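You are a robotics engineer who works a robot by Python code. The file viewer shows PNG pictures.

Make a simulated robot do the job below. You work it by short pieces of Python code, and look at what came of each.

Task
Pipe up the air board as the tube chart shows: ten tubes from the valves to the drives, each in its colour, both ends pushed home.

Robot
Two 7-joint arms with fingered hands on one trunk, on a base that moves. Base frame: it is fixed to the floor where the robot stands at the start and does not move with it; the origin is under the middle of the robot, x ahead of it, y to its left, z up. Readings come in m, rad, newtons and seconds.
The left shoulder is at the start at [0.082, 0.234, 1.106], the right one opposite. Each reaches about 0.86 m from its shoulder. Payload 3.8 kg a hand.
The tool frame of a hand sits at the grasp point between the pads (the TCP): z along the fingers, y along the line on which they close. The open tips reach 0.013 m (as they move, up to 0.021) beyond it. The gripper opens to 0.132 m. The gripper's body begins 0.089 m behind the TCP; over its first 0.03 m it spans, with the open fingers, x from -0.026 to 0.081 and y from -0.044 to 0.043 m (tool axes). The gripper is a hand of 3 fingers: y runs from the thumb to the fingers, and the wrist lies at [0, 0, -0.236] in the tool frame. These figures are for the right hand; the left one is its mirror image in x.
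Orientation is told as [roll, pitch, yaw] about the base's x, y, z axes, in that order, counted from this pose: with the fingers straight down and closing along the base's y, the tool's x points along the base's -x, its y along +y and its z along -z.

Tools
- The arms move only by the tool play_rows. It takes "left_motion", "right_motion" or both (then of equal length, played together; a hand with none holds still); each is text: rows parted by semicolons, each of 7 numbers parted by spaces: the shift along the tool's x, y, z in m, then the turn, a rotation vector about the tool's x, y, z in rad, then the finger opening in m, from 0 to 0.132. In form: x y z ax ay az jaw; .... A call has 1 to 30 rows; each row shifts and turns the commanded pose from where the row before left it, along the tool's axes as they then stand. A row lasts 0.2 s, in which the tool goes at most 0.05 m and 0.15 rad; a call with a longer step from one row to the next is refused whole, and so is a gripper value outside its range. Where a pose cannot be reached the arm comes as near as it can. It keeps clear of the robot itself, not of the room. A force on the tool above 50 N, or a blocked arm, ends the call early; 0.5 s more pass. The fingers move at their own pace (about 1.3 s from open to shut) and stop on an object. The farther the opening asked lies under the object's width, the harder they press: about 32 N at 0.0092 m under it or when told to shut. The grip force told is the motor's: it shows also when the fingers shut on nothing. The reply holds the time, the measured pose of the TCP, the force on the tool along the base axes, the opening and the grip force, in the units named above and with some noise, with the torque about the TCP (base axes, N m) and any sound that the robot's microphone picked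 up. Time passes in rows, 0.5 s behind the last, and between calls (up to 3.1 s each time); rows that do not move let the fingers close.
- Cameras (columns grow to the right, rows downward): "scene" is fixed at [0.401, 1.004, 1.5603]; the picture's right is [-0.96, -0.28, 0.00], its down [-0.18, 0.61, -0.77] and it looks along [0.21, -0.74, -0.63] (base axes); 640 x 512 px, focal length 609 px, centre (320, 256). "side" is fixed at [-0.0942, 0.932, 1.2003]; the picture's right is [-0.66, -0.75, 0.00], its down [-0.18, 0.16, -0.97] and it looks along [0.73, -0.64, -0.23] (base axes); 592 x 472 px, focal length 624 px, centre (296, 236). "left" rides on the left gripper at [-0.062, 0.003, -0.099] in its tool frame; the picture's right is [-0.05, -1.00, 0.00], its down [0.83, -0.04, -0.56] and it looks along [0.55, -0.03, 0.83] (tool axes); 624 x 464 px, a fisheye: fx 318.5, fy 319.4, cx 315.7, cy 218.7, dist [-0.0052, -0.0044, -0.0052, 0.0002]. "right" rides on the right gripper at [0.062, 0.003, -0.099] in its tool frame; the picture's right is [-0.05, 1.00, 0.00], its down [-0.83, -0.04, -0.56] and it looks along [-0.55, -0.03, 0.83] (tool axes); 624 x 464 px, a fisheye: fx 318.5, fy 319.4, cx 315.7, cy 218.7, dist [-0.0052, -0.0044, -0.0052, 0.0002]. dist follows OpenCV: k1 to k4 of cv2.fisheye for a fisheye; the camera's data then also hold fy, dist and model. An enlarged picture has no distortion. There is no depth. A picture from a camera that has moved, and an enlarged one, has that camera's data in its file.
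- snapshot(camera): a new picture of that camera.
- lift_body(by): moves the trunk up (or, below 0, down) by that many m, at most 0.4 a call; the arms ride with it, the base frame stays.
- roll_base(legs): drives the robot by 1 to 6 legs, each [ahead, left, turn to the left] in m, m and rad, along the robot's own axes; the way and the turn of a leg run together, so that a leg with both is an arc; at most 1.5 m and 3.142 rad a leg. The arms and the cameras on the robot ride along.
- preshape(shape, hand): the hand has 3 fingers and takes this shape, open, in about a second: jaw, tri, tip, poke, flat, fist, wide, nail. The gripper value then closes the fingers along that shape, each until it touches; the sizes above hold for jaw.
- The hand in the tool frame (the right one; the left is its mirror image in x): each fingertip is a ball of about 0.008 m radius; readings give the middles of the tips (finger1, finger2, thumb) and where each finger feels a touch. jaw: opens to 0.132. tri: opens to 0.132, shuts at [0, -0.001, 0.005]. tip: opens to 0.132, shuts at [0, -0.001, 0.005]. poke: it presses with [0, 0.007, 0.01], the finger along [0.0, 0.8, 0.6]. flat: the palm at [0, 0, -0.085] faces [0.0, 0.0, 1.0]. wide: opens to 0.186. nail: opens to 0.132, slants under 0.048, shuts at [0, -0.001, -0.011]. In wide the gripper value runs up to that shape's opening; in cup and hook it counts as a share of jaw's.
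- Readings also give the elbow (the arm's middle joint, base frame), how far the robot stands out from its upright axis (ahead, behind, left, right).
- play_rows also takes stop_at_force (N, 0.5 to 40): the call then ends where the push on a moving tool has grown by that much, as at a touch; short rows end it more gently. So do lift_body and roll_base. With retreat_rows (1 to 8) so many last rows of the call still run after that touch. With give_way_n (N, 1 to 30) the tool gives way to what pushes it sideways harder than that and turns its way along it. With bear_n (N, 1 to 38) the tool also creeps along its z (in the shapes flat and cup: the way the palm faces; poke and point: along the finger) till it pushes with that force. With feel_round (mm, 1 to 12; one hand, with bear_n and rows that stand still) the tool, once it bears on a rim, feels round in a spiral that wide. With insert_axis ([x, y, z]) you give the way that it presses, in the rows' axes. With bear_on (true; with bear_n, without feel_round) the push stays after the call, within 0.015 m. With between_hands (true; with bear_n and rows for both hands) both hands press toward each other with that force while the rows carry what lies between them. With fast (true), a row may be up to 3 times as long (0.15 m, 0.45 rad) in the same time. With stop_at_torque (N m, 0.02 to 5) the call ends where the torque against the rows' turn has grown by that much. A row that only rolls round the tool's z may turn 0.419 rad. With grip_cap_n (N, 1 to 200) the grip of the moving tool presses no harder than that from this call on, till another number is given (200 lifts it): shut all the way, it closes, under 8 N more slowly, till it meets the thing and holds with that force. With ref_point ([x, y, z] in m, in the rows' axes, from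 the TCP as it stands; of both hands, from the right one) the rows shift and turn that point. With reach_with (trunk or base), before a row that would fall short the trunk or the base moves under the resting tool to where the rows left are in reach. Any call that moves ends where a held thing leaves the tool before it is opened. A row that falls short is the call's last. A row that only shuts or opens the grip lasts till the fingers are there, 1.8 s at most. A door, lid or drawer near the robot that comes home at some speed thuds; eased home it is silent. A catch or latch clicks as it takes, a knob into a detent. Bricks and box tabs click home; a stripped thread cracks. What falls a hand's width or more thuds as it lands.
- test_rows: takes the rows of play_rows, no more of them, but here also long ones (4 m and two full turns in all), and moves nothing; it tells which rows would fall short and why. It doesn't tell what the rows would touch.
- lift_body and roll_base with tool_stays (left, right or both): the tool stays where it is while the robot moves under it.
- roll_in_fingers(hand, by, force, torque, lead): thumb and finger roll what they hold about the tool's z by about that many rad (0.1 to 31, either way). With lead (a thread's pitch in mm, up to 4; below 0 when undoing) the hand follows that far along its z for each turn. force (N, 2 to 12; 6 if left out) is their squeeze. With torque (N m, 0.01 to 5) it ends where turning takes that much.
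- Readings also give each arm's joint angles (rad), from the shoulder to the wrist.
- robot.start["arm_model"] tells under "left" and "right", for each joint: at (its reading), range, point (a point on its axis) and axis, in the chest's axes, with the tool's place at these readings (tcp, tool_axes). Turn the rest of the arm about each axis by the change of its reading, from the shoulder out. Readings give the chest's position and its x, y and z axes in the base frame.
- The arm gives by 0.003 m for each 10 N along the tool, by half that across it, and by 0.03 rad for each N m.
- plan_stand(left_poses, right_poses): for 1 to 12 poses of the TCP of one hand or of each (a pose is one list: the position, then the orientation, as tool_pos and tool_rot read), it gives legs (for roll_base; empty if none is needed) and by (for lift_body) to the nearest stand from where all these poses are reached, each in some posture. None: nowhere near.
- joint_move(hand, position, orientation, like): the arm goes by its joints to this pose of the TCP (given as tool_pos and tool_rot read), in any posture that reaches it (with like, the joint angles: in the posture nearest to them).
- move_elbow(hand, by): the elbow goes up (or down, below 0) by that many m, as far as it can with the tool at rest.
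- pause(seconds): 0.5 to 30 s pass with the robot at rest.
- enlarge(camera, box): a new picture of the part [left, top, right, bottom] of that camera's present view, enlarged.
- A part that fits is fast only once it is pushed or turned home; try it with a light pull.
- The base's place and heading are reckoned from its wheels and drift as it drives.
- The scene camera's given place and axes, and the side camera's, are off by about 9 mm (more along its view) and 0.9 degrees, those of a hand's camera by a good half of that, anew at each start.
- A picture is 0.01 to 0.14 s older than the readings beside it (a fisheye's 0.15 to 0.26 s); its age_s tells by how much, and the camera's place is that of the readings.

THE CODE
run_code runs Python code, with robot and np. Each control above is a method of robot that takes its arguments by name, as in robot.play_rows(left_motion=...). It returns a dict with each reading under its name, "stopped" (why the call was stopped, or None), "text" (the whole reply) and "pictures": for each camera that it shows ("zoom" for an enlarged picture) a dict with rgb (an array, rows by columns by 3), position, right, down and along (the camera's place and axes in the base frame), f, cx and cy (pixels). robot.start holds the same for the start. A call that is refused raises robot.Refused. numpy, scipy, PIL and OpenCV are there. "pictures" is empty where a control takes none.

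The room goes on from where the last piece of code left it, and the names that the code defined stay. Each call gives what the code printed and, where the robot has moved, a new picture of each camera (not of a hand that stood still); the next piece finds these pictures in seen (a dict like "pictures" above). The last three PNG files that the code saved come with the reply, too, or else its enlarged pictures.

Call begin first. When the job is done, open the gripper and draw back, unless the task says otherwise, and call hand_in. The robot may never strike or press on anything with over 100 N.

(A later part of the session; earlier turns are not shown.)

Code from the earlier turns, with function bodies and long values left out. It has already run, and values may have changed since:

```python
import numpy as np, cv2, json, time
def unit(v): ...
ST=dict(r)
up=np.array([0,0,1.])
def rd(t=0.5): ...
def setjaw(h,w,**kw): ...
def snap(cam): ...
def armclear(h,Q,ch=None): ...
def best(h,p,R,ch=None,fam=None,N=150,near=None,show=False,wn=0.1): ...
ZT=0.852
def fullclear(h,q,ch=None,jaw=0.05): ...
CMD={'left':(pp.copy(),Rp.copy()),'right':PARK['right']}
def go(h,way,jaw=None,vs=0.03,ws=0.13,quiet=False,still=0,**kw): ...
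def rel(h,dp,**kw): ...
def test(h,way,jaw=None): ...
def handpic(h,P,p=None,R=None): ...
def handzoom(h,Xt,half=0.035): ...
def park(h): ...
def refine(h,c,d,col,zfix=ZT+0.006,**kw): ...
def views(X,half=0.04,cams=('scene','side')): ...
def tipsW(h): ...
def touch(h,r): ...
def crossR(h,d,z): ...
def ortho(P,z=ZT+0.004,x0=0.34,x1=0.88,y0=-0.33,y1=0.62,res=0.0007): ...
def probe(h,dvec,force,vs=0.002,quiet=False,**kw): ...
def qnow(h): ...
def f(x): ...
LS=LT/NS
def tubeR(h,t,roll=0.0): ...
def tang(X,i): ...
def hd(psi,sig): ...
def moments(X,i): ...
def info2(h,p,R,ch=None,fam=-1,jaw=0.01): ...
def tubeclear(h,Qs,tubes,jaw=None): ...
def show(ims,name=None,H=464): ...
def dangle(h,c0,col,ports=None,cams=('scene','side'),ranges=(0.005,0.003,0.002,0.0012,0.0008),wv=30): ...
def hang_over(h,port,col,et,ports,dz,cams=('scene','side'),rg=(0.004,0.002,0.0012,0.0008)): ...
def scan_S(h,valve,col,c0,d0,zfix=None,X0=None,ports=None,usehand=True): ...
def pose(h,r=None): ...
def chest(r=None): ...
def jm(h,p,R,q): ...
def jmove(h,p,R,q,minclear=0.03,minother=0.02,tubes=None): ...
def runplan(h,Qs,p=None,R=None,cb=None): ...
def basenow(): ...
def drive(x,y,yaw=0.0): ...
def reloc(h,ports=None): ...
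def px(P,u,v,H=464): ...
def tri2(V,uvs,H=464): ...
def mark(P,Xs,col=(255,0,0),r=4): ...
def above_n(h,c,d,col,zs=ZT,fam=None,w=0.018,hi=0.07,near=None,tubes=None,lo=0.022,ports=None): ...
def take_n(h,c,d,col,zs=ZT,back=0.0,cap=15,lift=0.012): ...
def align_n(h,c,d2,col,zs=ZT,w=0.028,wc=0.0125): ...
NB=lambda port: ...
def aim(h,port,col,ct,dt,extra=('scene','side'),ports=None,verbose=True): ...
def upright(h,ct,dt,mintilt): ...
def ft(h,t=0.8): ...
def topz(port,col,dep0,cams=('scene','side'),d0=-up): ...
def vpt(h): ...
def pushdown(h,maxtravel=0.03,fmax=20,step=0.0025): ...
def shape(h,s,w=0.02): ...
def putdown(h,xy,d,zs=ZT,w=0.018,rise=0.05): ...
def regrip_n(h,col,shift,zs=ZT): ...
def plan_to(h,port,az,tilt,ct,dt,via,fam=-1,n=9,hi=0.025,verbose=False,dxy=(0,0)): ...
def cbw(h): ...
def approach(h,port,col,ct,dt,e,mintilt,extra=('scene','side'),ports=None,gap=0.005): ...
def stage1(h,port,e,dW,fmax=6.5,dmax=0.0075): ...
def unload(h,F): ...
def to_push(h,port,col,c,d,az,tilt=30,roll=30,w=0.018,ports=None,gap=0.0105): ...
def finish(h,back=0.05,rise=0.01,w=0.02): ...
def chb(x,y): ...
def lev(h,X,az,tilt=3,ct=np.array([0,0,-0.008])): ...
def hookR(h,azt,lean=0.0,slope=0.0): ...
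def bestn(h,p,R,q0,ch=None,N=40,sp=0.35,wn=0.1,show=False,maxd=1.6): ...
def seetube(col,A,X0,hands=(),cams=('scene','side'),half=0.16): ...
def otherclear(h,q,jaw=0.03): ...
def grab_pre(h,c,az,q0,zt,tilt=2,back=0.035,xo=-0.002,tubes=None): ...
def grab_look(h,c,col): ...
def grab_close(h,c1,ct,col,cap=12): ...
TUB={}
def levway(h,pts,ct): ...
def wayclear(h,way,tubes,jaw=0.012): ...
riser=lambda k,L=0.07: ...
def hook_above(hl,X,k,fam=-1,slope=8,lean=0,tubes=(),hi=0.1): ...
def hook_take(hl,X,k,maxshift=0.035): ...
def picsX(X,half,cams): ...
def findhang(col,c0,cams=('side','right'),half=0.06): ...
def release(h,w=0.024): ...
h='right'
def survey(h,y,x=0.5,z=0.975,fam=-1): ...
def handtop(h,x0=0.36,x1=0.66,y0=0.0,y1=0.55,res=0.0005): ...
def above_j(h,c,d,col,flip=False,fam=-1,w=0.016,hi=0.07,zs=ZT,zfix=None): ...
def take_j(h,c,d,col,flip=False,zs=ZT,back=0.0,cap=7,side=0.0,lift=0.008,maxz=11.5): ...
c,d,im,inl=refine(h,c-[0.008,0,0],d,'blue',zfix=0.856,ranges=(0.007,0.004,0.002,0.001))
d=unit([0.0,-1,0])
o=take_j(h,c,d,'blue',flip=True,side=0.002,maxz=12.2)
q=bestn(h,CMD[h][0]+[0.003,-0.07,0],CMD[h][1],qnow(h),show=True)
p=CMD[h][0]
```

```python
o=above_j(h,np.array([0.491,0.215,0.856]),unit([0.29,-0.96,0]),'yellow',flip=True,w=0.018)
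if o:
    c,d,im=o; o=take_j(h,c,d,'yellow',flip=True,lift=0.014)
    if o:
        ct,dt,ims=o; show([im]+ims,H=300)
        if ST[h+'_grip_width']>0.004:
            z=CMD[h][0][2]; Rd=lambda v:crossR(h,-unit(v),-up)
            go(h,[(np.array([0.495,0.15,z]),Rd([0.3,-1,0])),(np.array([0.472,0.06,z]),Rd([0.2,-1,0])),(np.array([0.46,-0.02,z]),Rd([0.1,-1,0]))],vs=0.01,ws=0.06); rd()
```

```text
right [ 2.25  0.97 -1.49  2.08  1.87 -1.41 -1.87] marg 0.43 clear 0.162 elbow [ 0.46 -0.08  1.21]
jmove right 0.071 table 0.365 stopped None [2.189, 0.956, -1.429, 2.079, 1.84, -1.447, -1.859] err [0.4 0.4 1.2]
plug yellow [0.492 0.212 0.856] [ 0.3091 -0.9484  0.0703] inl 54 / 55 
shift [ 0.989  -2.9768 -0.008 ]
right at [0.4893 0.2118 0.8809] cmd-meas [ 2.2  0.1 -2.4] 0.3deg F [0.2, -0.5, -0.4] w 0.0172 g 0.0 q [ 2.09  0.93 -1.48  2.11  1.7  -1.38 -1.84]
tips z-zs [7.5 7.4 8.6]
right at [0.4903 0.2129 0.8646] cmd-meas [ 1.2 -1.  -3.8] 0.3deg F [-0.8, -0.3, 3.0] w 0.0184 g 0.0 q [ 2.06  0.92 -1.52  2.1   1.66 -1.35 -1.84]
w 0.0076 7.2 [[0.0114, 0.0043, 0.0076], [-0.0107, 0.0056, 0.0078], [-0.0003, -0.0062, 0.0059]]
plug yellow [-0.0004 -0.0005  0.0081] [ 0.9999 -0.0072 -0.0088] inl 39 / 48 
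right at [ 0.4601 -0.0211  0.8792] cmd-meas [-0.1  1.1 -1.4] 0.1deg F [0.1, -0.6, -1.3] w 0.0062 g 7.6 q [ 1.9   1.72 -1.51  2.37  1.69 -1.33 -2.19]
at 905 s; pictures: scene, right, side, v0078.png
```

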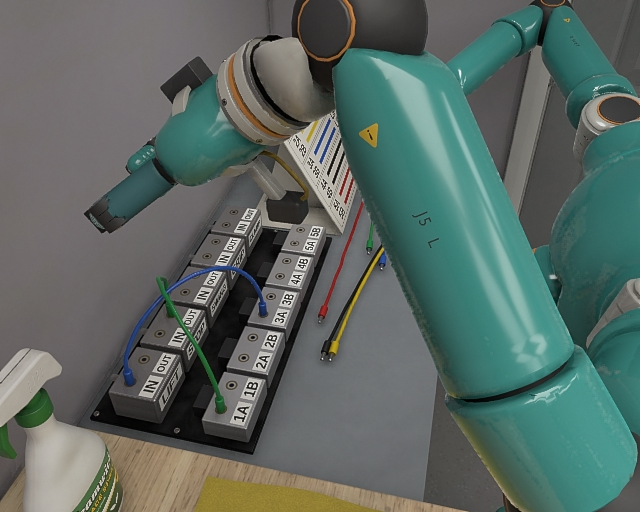

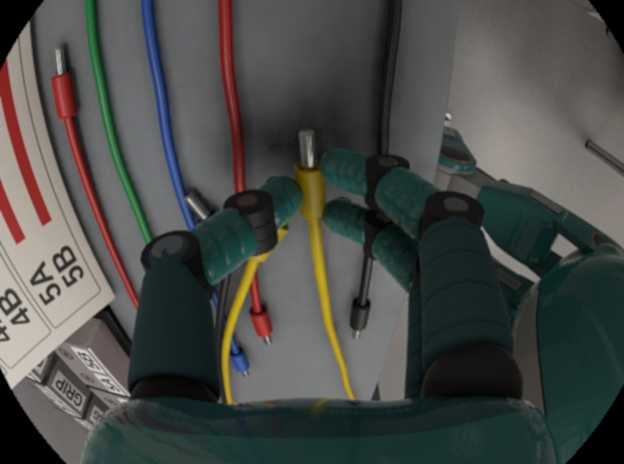

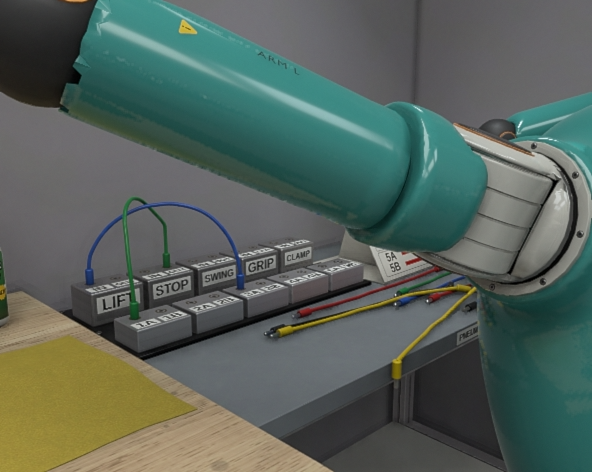

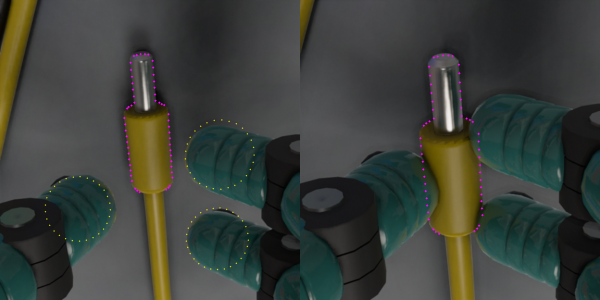

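```python
p=CMD[h][0]; putdown(h,(p[0],p[1]),unit([-0.1,1,0]),rise=0.10); YA_R=np.array([p[0],p[1],0.856])
go(h,(np.array([0.5,-0.05,1.02]),CMD[h][1]),quiet=True)
hl='left'; t=unit([-0.07,-1,0]); Rh=tubeR(hl,t); ph=np.array([0.539,0.255,ZT+0.022])
qd=best(hl,ph,Rh,fam=-1,near=qnow(hl),wn=0.03,show=True); q=best(hl,ph+[0,0,0.07],Rh,fam=-1,near=qd,wn=0.2)
setjaw(hl,0.024,grip_cap_n=200)
if jmove(hl,ph+[0,0,0.07],Rh,q,tubes=list(TUB.values())):
    go(hl,(ph,Rh),quiet=True); rd()
    P=handpic(hl,snap(hl),*pose(hl)); show([handzoom(hl,np.array([0,0,0.01]),0.05)['rgb'],np.ascontiguousarray(ortho(P,ZT+0.002,0.49,0.59,0.2,0.31,0.00025))],H=400)
```

```text
probe 7.4 of 10.0 mm stopped F [-0.1, -0.1, 0.7] touch [[0.0108, 0.0051, 0.0082], [-0.0104, 0.0046, 0.0084], [-0.0003, -0.0054, 0.0071]] []
left [ 2.1   0.68 -1.5   1.77  1.72 -1.38 -1.69] marg 0.62 clear 0.174 elbow [0.49 0.55 1.16]
jmove left 0.07 valves 0.214 stopped None [2.196, 0.712, -1.445, 1.737, 1.841, -1.475, -1.733] err [-0.1  0.2  0.4]
at 917 s; pictures: scene, right, left, side, v0079.png
```

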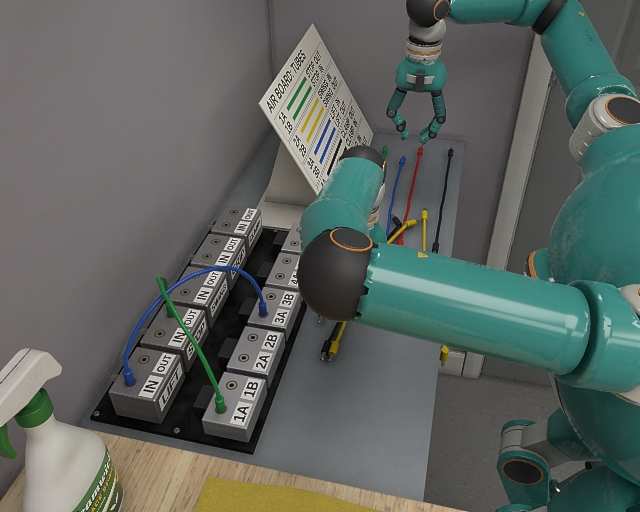

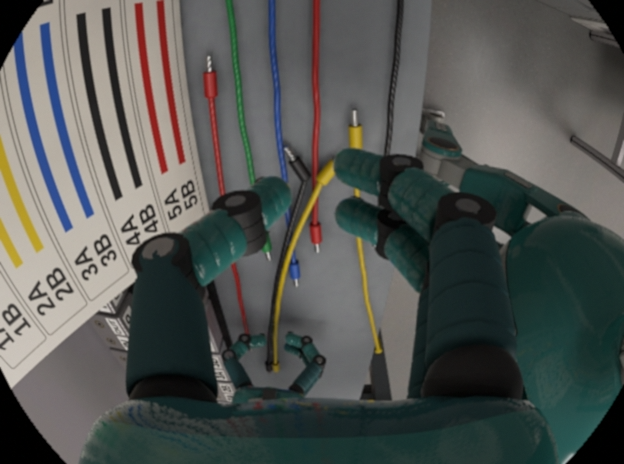

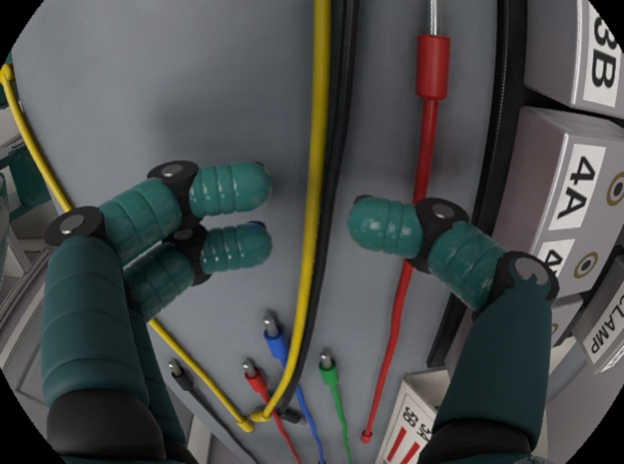

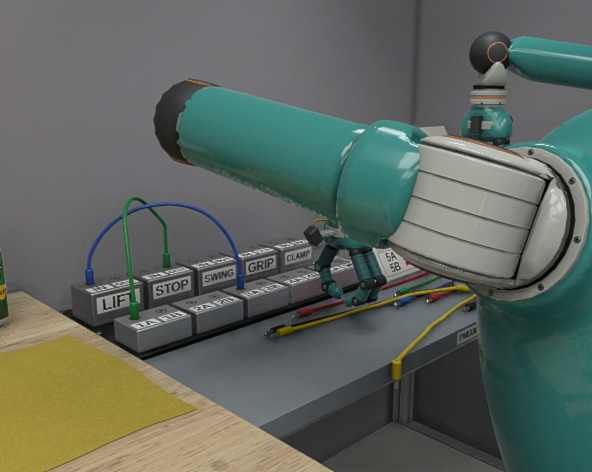

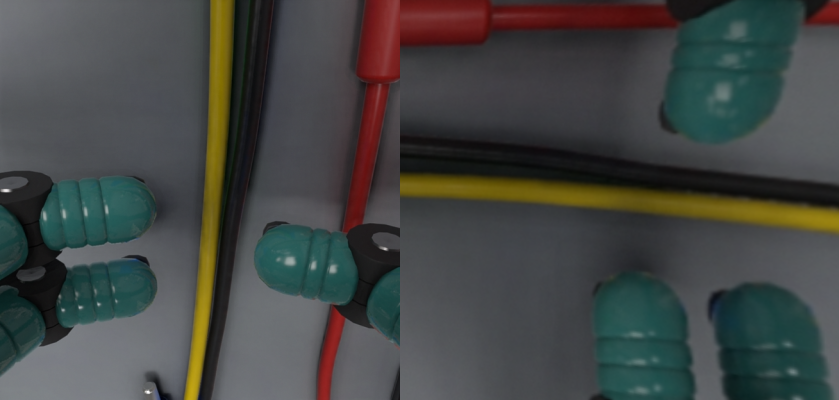

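```python
setjaw(hl,0.02); go(hl,(np.array([0.5425,0.255,ZT+0.008]),Rh),quiet=True,vs=0.008)
probe(hl,[0,0,-0.02],3); print((tipsW(hl)[:,2]-ZT)*1e3); rel(hl,[0,0,-0.0015],quiet=True)
setjaw(hl,0.005,grip_cap_n=4); print(ST[hl+'_grip_width'],ST[hl+'_grasp_force']); rel(hl,[0,0,0.022],vs=0.005,quiet=True); r=rd(); print(ST[hl+'_grip_width'],ST[hl+'_grasp_force'],touch(hl,r))
show([handzoom(hl,np.array([0,0,-0.01]),0.04)['rgb']]+[v['rgb'] for v in views(np.array([0.54,0.255,0.87]),0.05,('side',))],H=400)
```

```text
probe 12.0 of 20.0 mm stopped F [0.6, -1.0, 1.2] touch None []
[4.8668 6.1418 7.1446]
0.0091 4.4
STOPPED left stopped in row 3 (left hand): the held thing left the tool; the commanded pose is now the measured one
0.0057 0.0 None
at 924 s; pictures: scene, left, side, v0080.png
```

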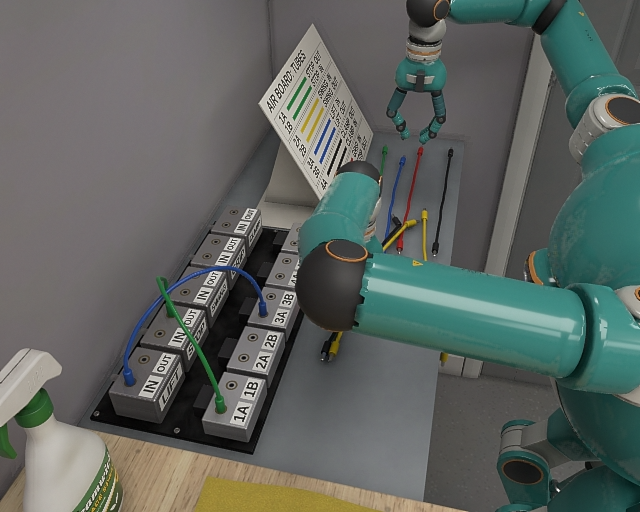

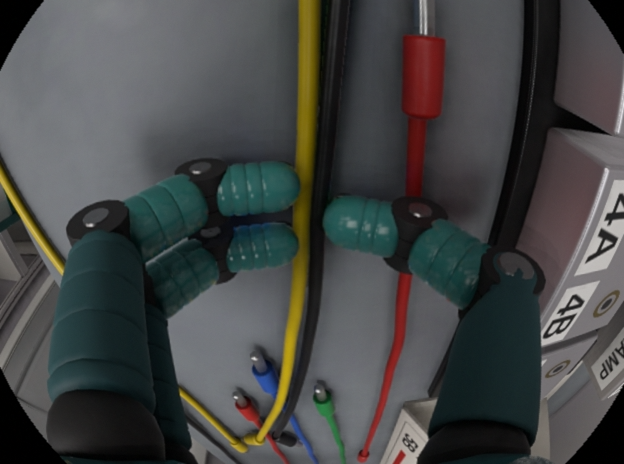

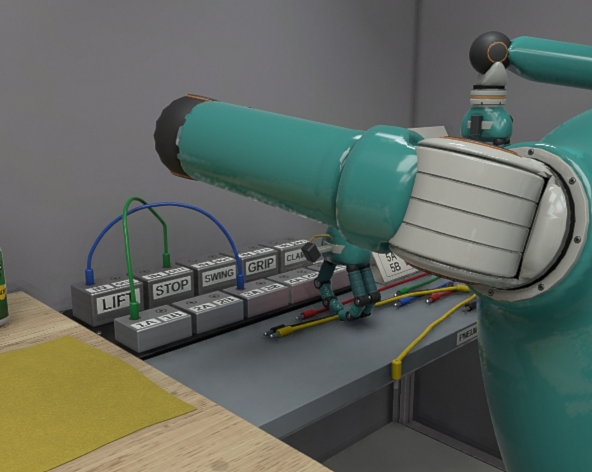

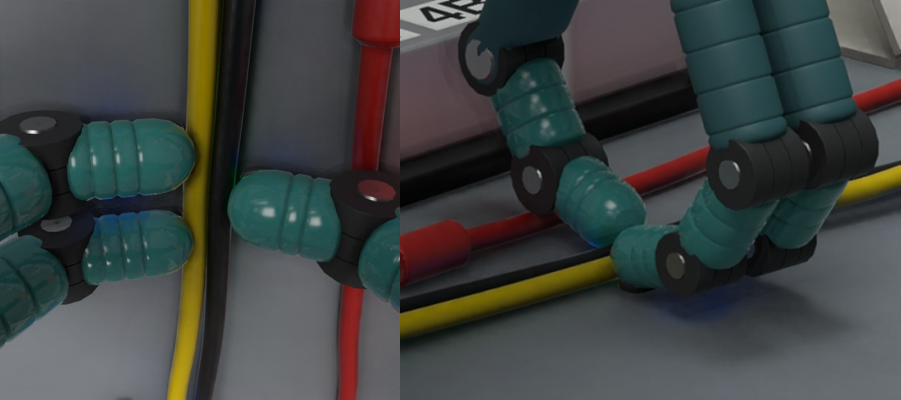

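```python
CMD[hl]=pose(hl); setjaw(hl,0.03,grip_cap_n=200); rel(hl,[0,0.02,0.14],quiet=True); park(hl)
h='right'; o=above_j(h,np.array([0.545,0.379,0.856]),unit([0.0,1,0]),'yellow',w=0.045)
if o:
    c,d,im=o; print(ST[h+'_fingertips']); R=CMD[h][1]; th=np.array(ST[h+'_fingertips'][2])
    st=np.array([c[0]-0.0015,c[1]-0.024,ZT+0.0145]); p=st-R@th
    go(h,[(p+[0,0,0.015],R)],quiet=True,vs=0.01); probe(h,[0,0,-0.015],1.5)
    probe(h,[0,0.048,0],2.5,vs=0.003); rel(h,[0,-0.004,0.02],quiet=True); rd()
    show([im,handzoom(h,np.array([0,-0.02,0.02]),0.06)['rgb']]+[v['rgb'] for v in views(c+[0,0.02,0],0.05,('scene',))],H=350)
```

```text
jmove left 0.108 valves 0.227 stopped None [2.424, 1.693, -1.044, 1.548, 1.621, -1.58, -1.208] err [ 0.4 -1.3 -0.2]
right [ 2.34  0.44 -1.57  1.44  1.95 -1.4  -1.7 ] marg 0.61 clear 0.119 elbow [0.48 0.09 1.21]
jmove right 0.05 valves 0.237 stopped None [2.279, 0.433, -1.477, 1.433, 1.878, -1.466, -1.679] err [ 0.2 -1.2  0.1]
plug yellow [0.5428 0.376  0.856 ] [ 0.0027  1.     -0.0001] inl 45 / 56 
shift [-2.175  -2.9599 -0.0106]
[[0.0116, 0.0295, 0.0059], [-0.012, 0.0301, 0.0049], [-0.0008, -0.0309, 0.0046]]
probe 16.2 of 15.0 mm stopped F [0.2, -0.3, 0.2] touch None []
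probe 48.0 of 48.0 mm free F [-0.6, 0.1, 1.3] touch None []
at 945 s; pictures: scene, right, left, side, v0081.png
```

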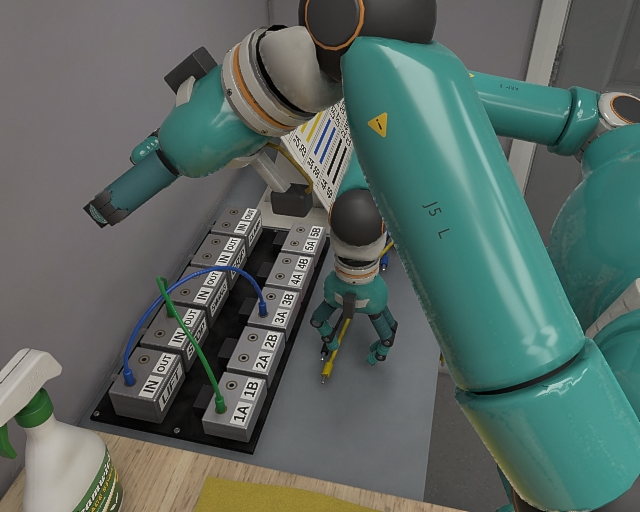

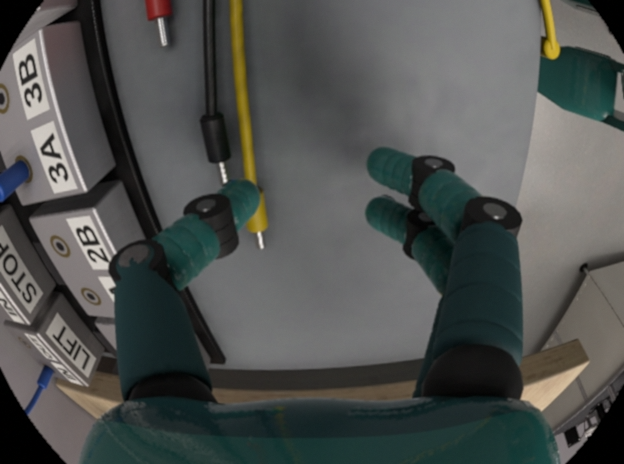

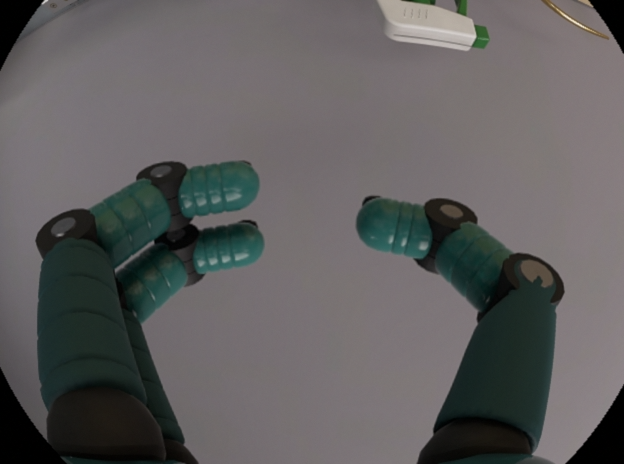

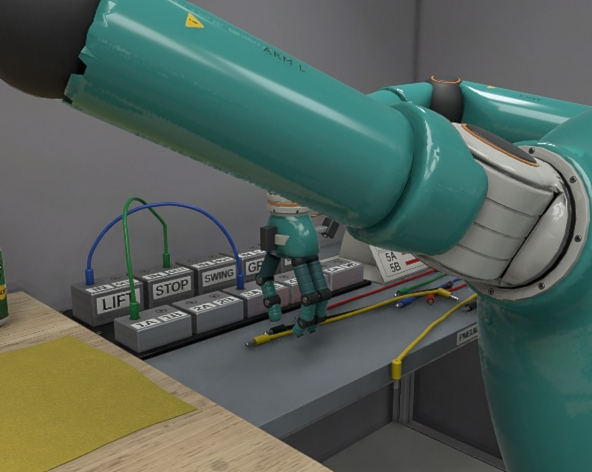

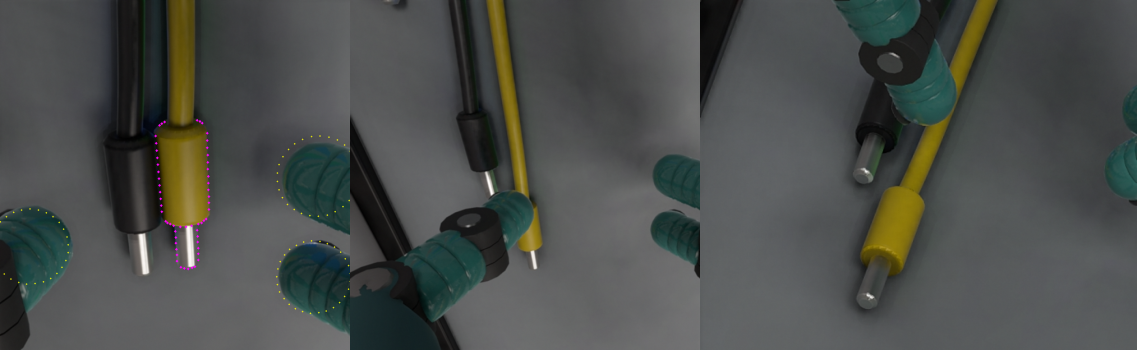

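```python
from scipy.optimize import minimize
def hang2d(hh,Lg=0.11,mplug=0.03,n=22,Lt=0.343):
    l=Lt/n; k=Lg**3
    def E(th):
        z=np.r_[0,np.cumsum(l*np.sin(th[1:]))]+th[0]*0.01; w=np.full(n+1,l); w[0]+=mplug
        return (0.5*k/l*(np.diff(th[1:])**2).sum()+w@z+500*(np.minimum(z,0)**2).sum()+500*(z[-1]-hh)**2)*100
    th=minimize(E,np.r_[0,np.linspace(0,1,n)**2*min(hh*8,1.4)],method='BFGS').x
    return np.r_[0,np.cumsum(l*np.cos(th[1:]))],np.r_[0,np.cumsum(l*np.sin(th[1:]))]+th[0]*0.01,np.degrees(th[-1])
HANG=[(0,0.343,0)]
for hh in (0.03,0.06,0.1,0.15,0.2,0.25,0.29):
    x,z,a=hang2d(hh); HANG.append((hh,x[-1],a)); print(hh,'reach %.3f angle %.0f'%(x[-1],a),'z at 4,6,8 cm from far end',np.round(np.interp([0.04,0.06,0.08,0.11],np.arange(23)*LS,z)*1e3))
HANG=np.array(HANG)
setjaw(h,0.018); c=np.array([0.542,0.417,0.856]); d=unit([0,1,0]); R=crossR(h,d,-up); go(h,(np.array([c[0],c[1],ZT+0.0345]),R),still=2,quiet=True); rd()
c,d,im,inl=refine(h,c,d,'yellow',zfix=0.856); d=unit([d[0],d[1],0])
o=take_j(h,c,d,'yellow',cap=9)
if o: ct,dt,ims=o; show([im]+ims+[views(np.array([0.5,0.09,0.86]),0.08,('side',))[0]['rgb']],H=350)
```

```text
0.03 reach 0.339 angle 19 z at 4,6,8 cm from far end [-0. -0. -0. -0.]
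0.06 reach 0.330 angle 33 z at 4,6,8 cm from far end [-0. -0. -0. -0.]
0.1 reach 0.311 angle 48 z at 4,6,8 cm from far end [-0. -0. -0.  0.]
0.15 reach 0.277 angle 63 z at 4,6,8 cm from far end [-0. -0.  0.  3.]
0.2 reach 0.234 angle 74 z at 4,6,8 cm from far end [ 1.  2.  6. 14.]
0.25 reach 0.196 angle 79 z at 4,6,8 cm from far end [12. 19. 28. 44.]
0.29 reach 0.154 angle 83 z at 4,6,8 cm from far end [23. 36. 49. 71.]
plug yellow [0.543  0.4204 0.856 ] [ 0.0202  0.9998 -0.0005] inl 49 / 55 
shift [1.0144 3.4036 0.0154]
tips z-zs [ 8.1  9.1 10. ]
w 0.0069 8.5 [[0.0109, 0.0055, 0.0071], [-0.0102, 0.0053, 0.0065], [-0.0004, -0.0059, 0.0066]]
plug yellow [ 0.0006 -0.0002  0.0078] [-0.9997 -0.0228  0.0117] inl 30 / 40
at 954 s; pictures: scene, right, side, v0082.png
```

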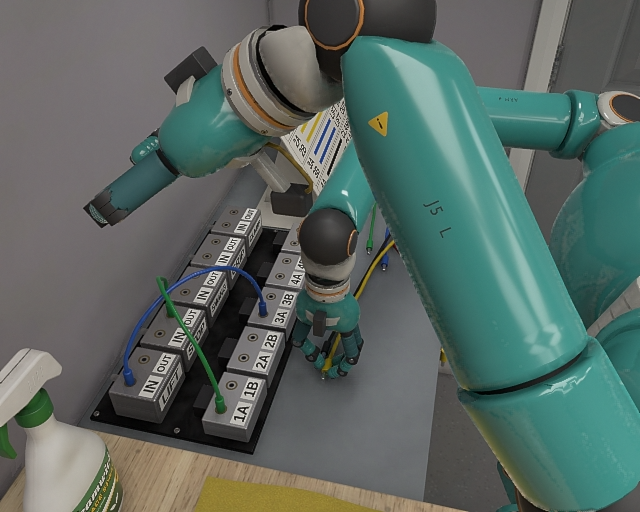

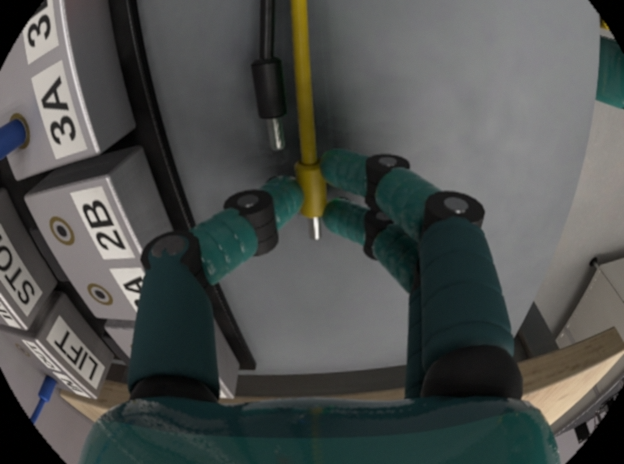

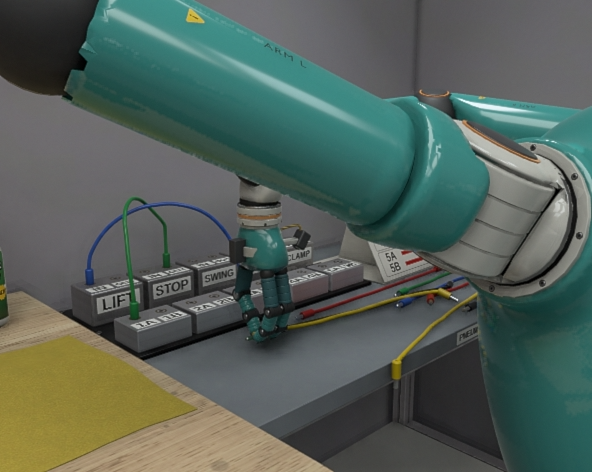

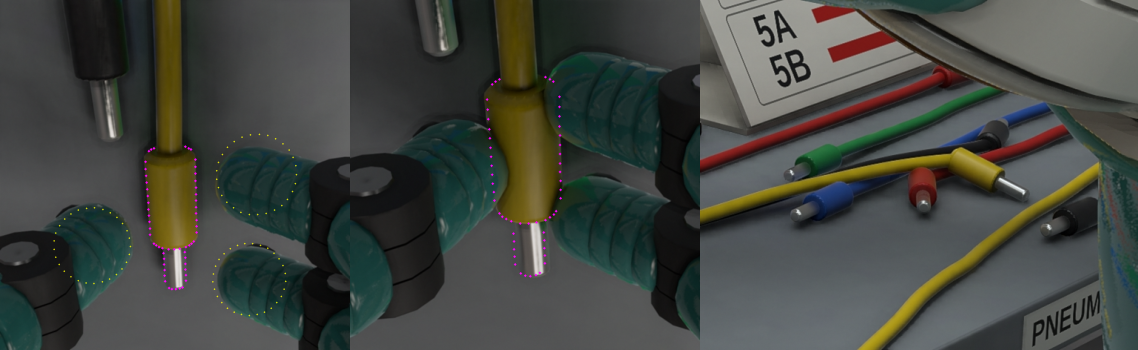

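```python
HANG2=np.vstack([HANG,[0.33,0.085,88]])
def hangpose(h,far,azu,hh,ct,k=0.88):
    u_=hd(azu,0); re=np.interp(hh,HANG2[:,0],HANG2[:,1]); a=np.radians(k*np.interp(hh,HANG2[:,0],HANG2[:,2]))
    pin=u_*np.cos(a)+up*np.sin(a); R=crossR(h,pin,-up*np.cos(a)+u_*np.sin(a)); c=np.array([far[0],far[1],0.858])+u_*re+up*hh+pin*0.009
    return c-R@ct,R
far0=np.array([0.495,0.075]); far1=np.array([0.452,0.165])
wayup=[hangpose(h,far0,az,hh,ct) for az,hh in ((83,0.03),(83,0.06),(84,0.1),(85,0.15),(86,0.2),(88,0.25),(90,0.29),(90,0.33))]
waydn=[hangpose(h,far1,90,hh,ct) for hh in (0.33,0.29,0.25,0.2,0.15,0.1,0.06,0.03,0.012)]
print(test(h,wayup+waydn)); wayclear(h,wayup+waydn,list(TUB.values()))
```

```text
every row is in reach
room 0.010 tubes [0.134 0.081]
room 0.030 tubes [0.152 0.082]
room 0.059 tubes [0.166 0.084]
room 0.096 tubes [0.191 0.102]
room 0.142 tubes [0.23  0.132]
room 0.180 tubes [0.277 0.176]
room 0.195 tubes [0.318 0.226]
room 0.208 tubes [0.362 0.275]
room 0.219 tubes [0.391 0.315]
room 0.254 tubes [0.332 0.264]
room 0.220 tubes [0.291 0.232]
room 0.180 tubes [0.252 0.201]
room 0.148 tubes [0.214 0.185]
room 0.098 tubes [0.185 0.184]
room 0.059 tubes [0.168 0.187]
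room 0.030 tubes [0.158 0.196]
room 0.012 tubes [0.153 0.203]
at 954 s; pictures: scene, side
```

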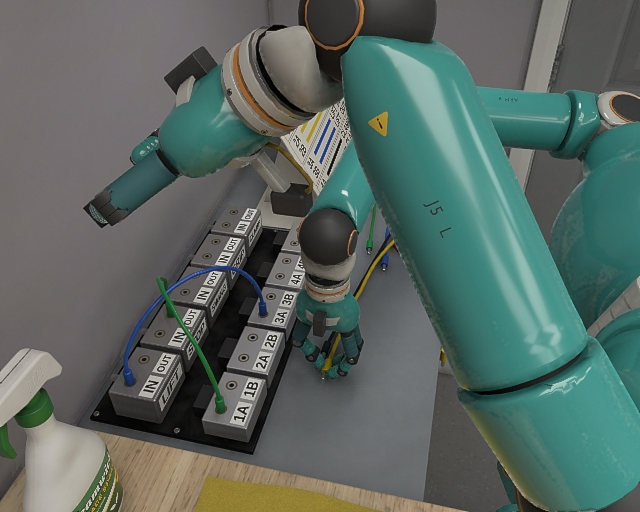

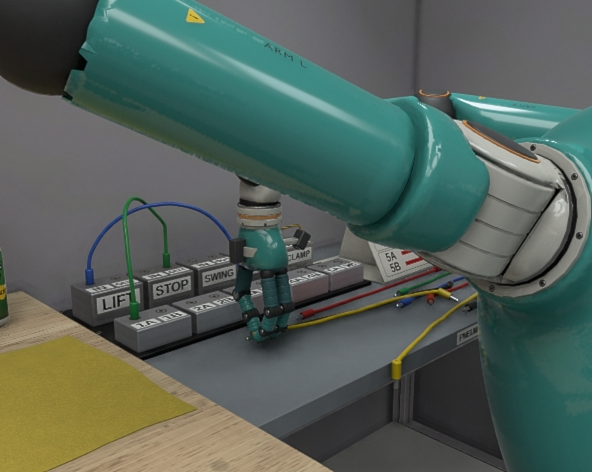

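```python
def gosafe(h,way,wmin=0.0045,vs=0.02,ws=0.1):
    for P in way:
        r=go(h,P,vs=vs,ws=ws,quiet=True); print('%.1f'%(ST[h+'_grip_width']*1e3),end=' ')
        if r['stopped'] or ST[h+'_grip_width']<wmin: print('STOP'); return False
    print(); return True
ok=gosafe(h,wayup[:7]); rd()
show([v['rgb'] for v in views(np.array([0.5,0.15,0.92]),0.13,('side',))]+[handzoom(h,ct,0.03)['rgb']],H=400)
```

```text
6.8 6.8 6.8 6.8 6.8 7.0 7.0
at 962 s; pictures: scene, right, side, v0083.png
```

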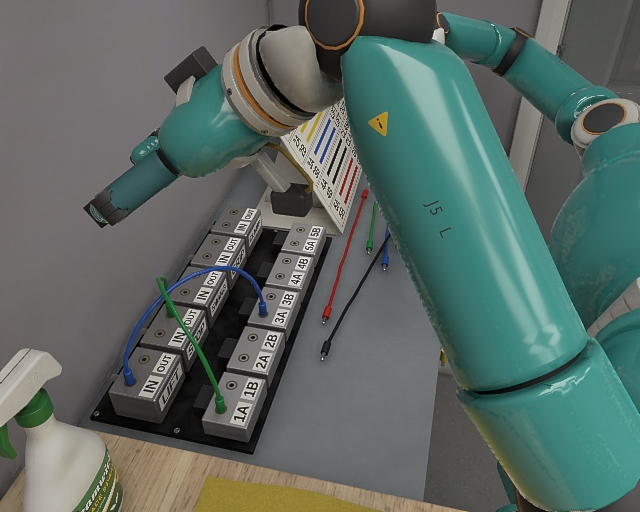

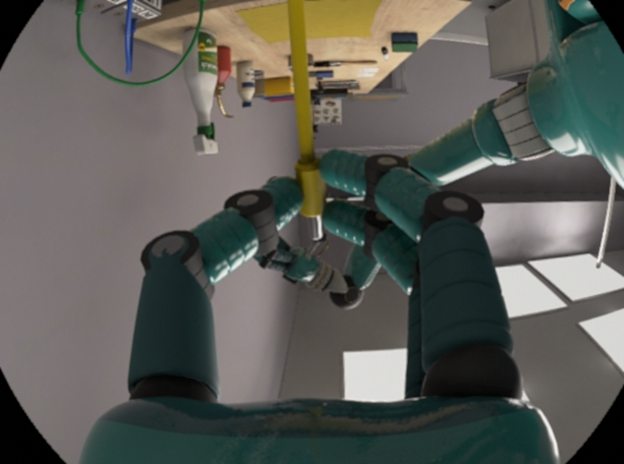

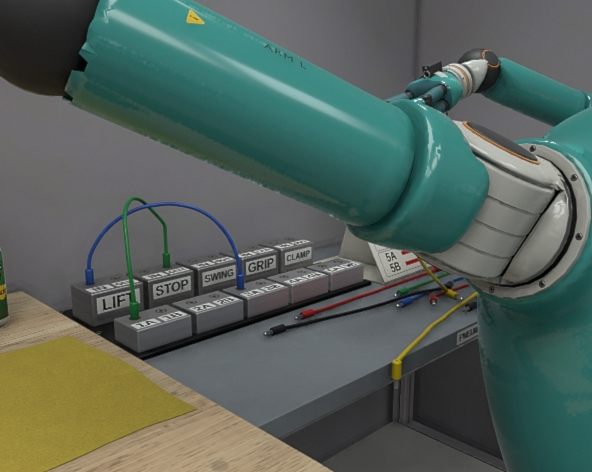

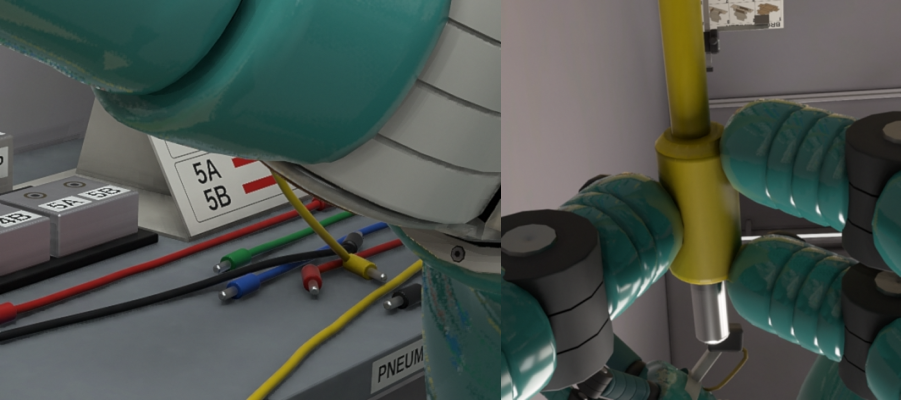

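```python
ok=gosafe(h,wayup[7:]+waydn); rd()
if ok:
    p=CMD[h][0]; putdown(h,(p[0],p[1]),unit([0,1,0]),rise=0.05); YB_L=np.array([p[0],p[1],0.856]); print(YB_L)
    o=above_j(h,np.array([0.556,0.377,0.856]),unit([0.05,1,0]),'black',w=0.018)
    if o: c,d,im=o; show([im,views(np.array([0.5,0.15,0.86]),0.12,('side',))[0]['rgb']],H=400)
```

```text
7.0 6.9 6.9 right at [0.4517 0.3573 1.1162] cmd-meas [0.1 0.2 3.5] 0.4deg F [0.1, 0.3, -0.5] w 0.0069 g 8.9 q [ 1.75  1.1  -0.86  2.29  1.74 -0.59 -1.49]
6.9 6.8 6.8 6.8 6.8 6.8 6.8 
probe 5.7 of 10.0 mm stopped F [0.6, -0.2, 1.1] touch [[0.0108, 0.0047, 0.0063], [-0.0099, 0.005, 0.0072], [0.0006, -0.0062, 0.0076]] []
[0.4518 0.5151 0.856 ]
right [ 2.33  0.43 -1.57  1.39  1.95 -1.4  -1.69] marg 0.61 clear 0.119 elbow [0.48 0.09 1.21]
jmove right 0.052 valves 0.157 stopped None [2.265, 0.429, -1.491, 1.393, 1.881, -1.461, -1.672] err [-1.3 -0.2  0.2]
plug black [0.5567 0.3774 0.856 ] [-0.1001  0.995  -0.0003] inl 37 / 46 
shift [0.6716 0.4164 0.0063]
at 983 s; pictures: scene, right, side, v0084.png
```

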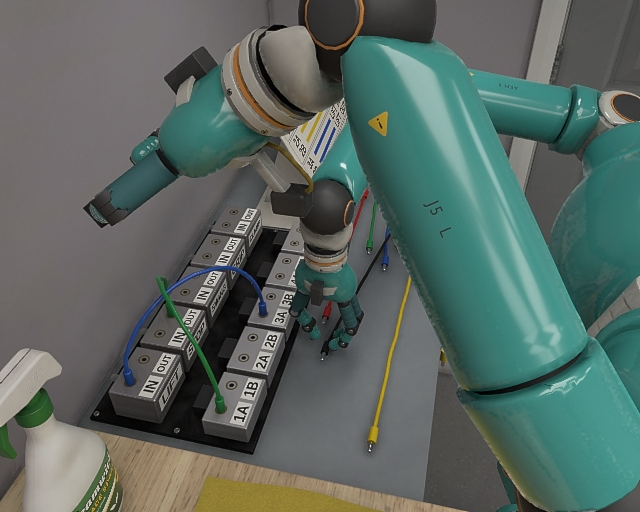

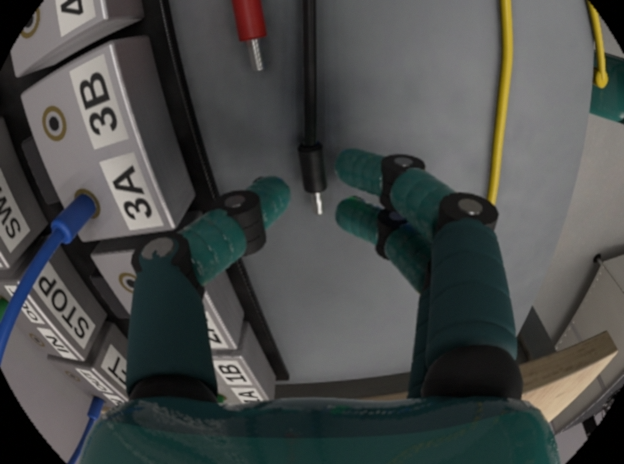

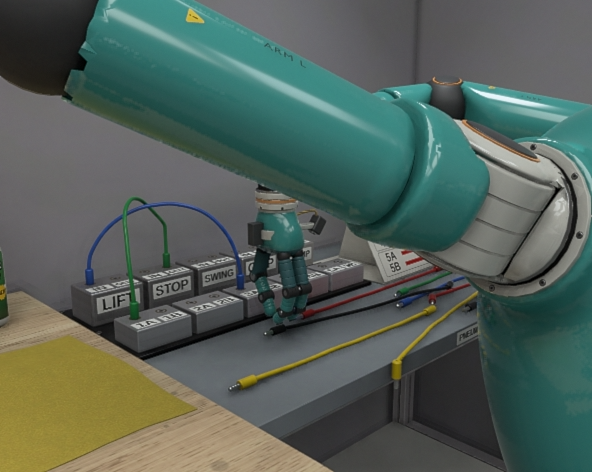

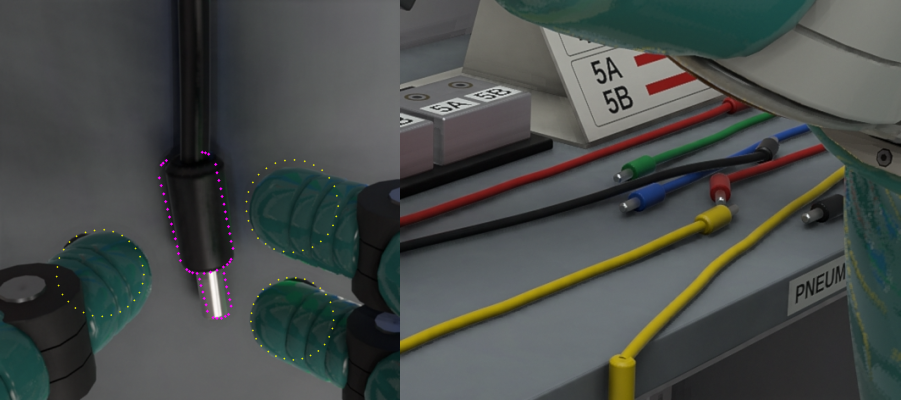

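```python
o=take_j(h,c,d,'black',cap=9,back=-0.001)
if o and ST[h+'_grip_width']>0.005:
    ct,dt,ims=o; ct=np.array([ct[0],-0.0003,0.0078]); far0=np.array([0.503,0.042])
    wayup=[hangpose(h,far0,az,hh,ct) for az,hh in ((82,0.03),(82,0.06),(83,0.1),(84,0.15),(85,0.2),(87,0.25),(92,0.28),(100,0.28))]
    waydn=[hangpose(h,far0+[0,0.004],az,hh,ct) for az,hh in ((100,0.25),(98,0.2),(97,0.15),(96,0.1),(95.5,0.06),(95,0.03),(95,0.012))]
    tt=test(h,wayup+waydn); print(tt)
    if 'every row' in tt and gosafe(h,wayup+waydn):
        p=CMD[h][0]; putdown(h,(p[0],p[1]),hd(95,0),rise=0.05); KA_L=np.array([p[0],p[1],0.856]); print(KA_L)
        o=above_j(h,np.array([0.512,0.143,0.856]),unit([-0.1,1,0]),'blue',w=0.017)
        if o: c,d,im=o; ims=ims+[im]
    show(ims+[views(np.array([0.5,0.15,0.86]),0.12,('side',))[0]['rgb']],H=400)
```

```text
tips z-zs [7.7 7.5 7.6]
right at [0.5571 0.379  0.8718] cmd-meas [-1.1 -0.7  2.9] 0.1deg F [0.0, -0.9, 1.0] w 0.0069 g 4.3 q [ 2.17  0.39 -1.54  1.41  1.78 -1.38 -1.79]
w 0.0059 9.1 [[0.011, 0.0057, 0.0063], [-0.0094, 0.0056, 0.007], [0.0001, -0.0067, 0.007]]
plug black [ 0.001  -0.0006  0.0078] [-0.9894  0.0881  0.1154] inl 31 / 36 
every row is in reach
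5.9 6.0 6.0 6.0 6.2 5.8 5.8 5.8 5.8 5.9 5.9 6.6 6.6 6.6 6.6 
right at [0.4697 0.3949 0.8767] cmd-meas [2.4 0.2 2.2] 0.3deg F [-1.0, 0.4, -0.3] w 0.0066 g 6.5 q [ 2.12  0.36 -1.41  1.66  1.68 -1.46 -1.49]
probe 3.2 of 10.0 mm stopped F [-1.0, 0.6, 0.6] touch [[0.0105, 0.0048, 0.0063], [-0.0089, 0.0062, 0.0065], [-0.0002, -0.0066, 0.0073]] []
right at [0.4708 0.3979 0.9195] cmd-meas [ 1.4 -2.8  0.8] 0.4deg F [0.0, 0.8, 0.2] w 0.0192 g 0.0 q [ 2.17  0.38 -1.34  1.64  1.74 -1.52 -1.5 ]
[0.4722 0.3951 0.856 ]
right [ 1.96  1.14 -1.22  2.11  1.78 -1.59 -1.82] marg 0.41 clear 0.170 elbow [ 0.44 -0.15  1.16]
jmove right 0.053 table 0.231 stopped None [1.943, 1.134, -1.22, 2.105, 1.77, -1.588, -1.824] err [ 0.  -0.1  0.5]
plug blue [0.5124 0.1441 0.856 ] [-0.1061  0.9944 -0.0004] inl 52 / 53 
shift [0.3931 1.0737 0.0098]
at 1016 s; pictures: scene, right, side, v0085.png
```

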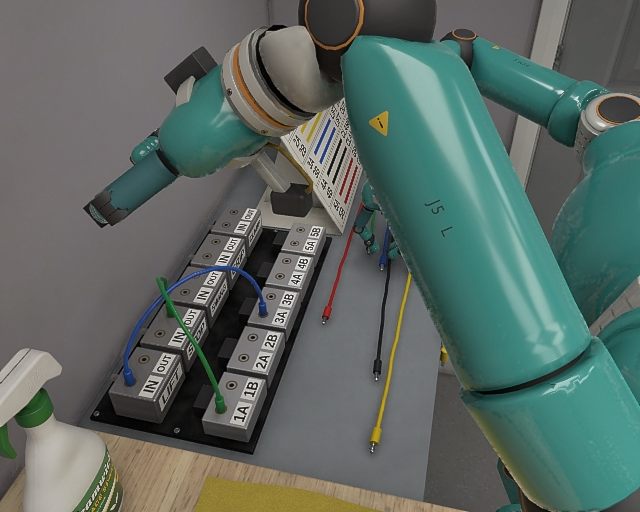

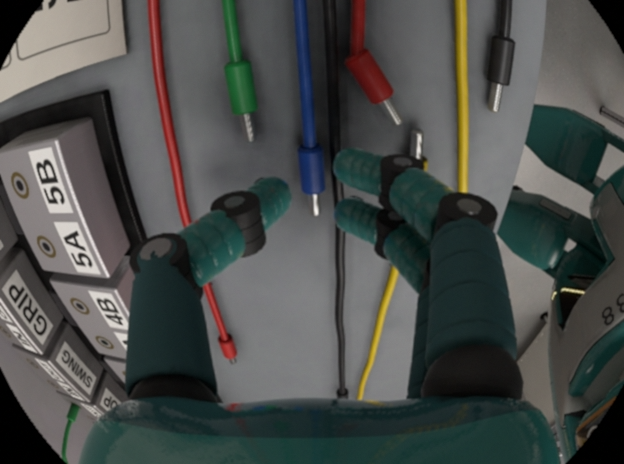

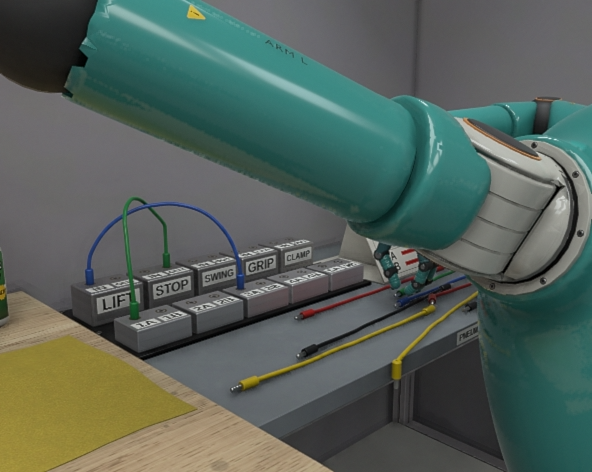

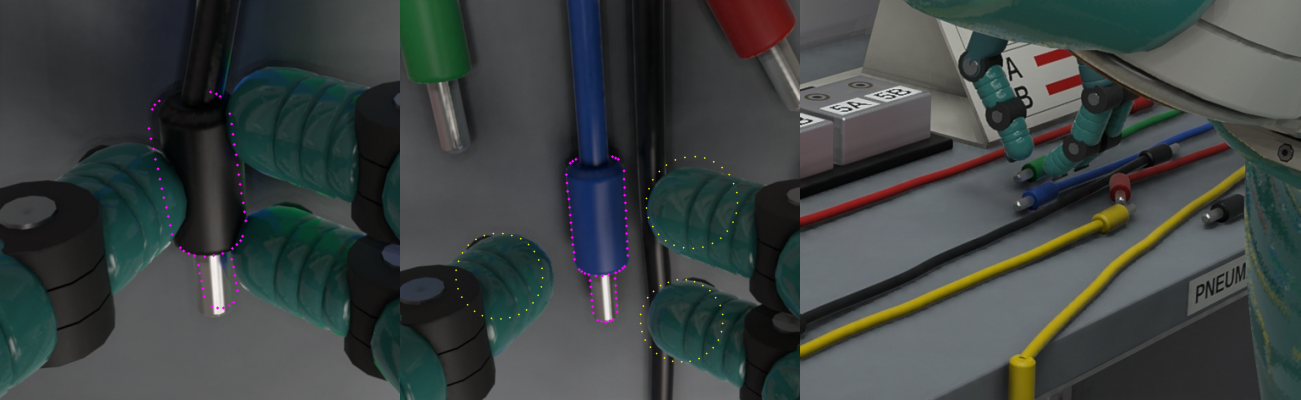

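```python
R=crossR(h,d,-up); setjaw(h,0.024)
p=np.array([c[0]+0.004,c[1],ZT+0.0195]); go(h,[(p+[0,0,0.012],R),(p,R)],vs=0.008,quiet=True); print(ft(h))
rel(h,[0.021,0.002,0],vs=0.003,quiet=True); rel(h,[-0.011,0,0.015],vs=0.006,quiet=True); rd()
c,d,im,inl=refine(h,c+[0.011,0,0],d,'blue',zfix=0.856,ranges=(0.007,0.004,0.002,0.001)); d=unit([d[0],d[1],0]); show([im],H=350)
```

```text
(array([ 0.17, -0.2 ,  0.23]), array([ 0.02, -0.01, -0.02]))
plug blue [0.5202 0.1437 0.856 ] [-0.0503  0.9987 -0.0012] inl 47 / 54 
shift [-3.1477 -0.415  -0.004 ]
at 1022 s; pictures: scene, right, side, v0086.png
```

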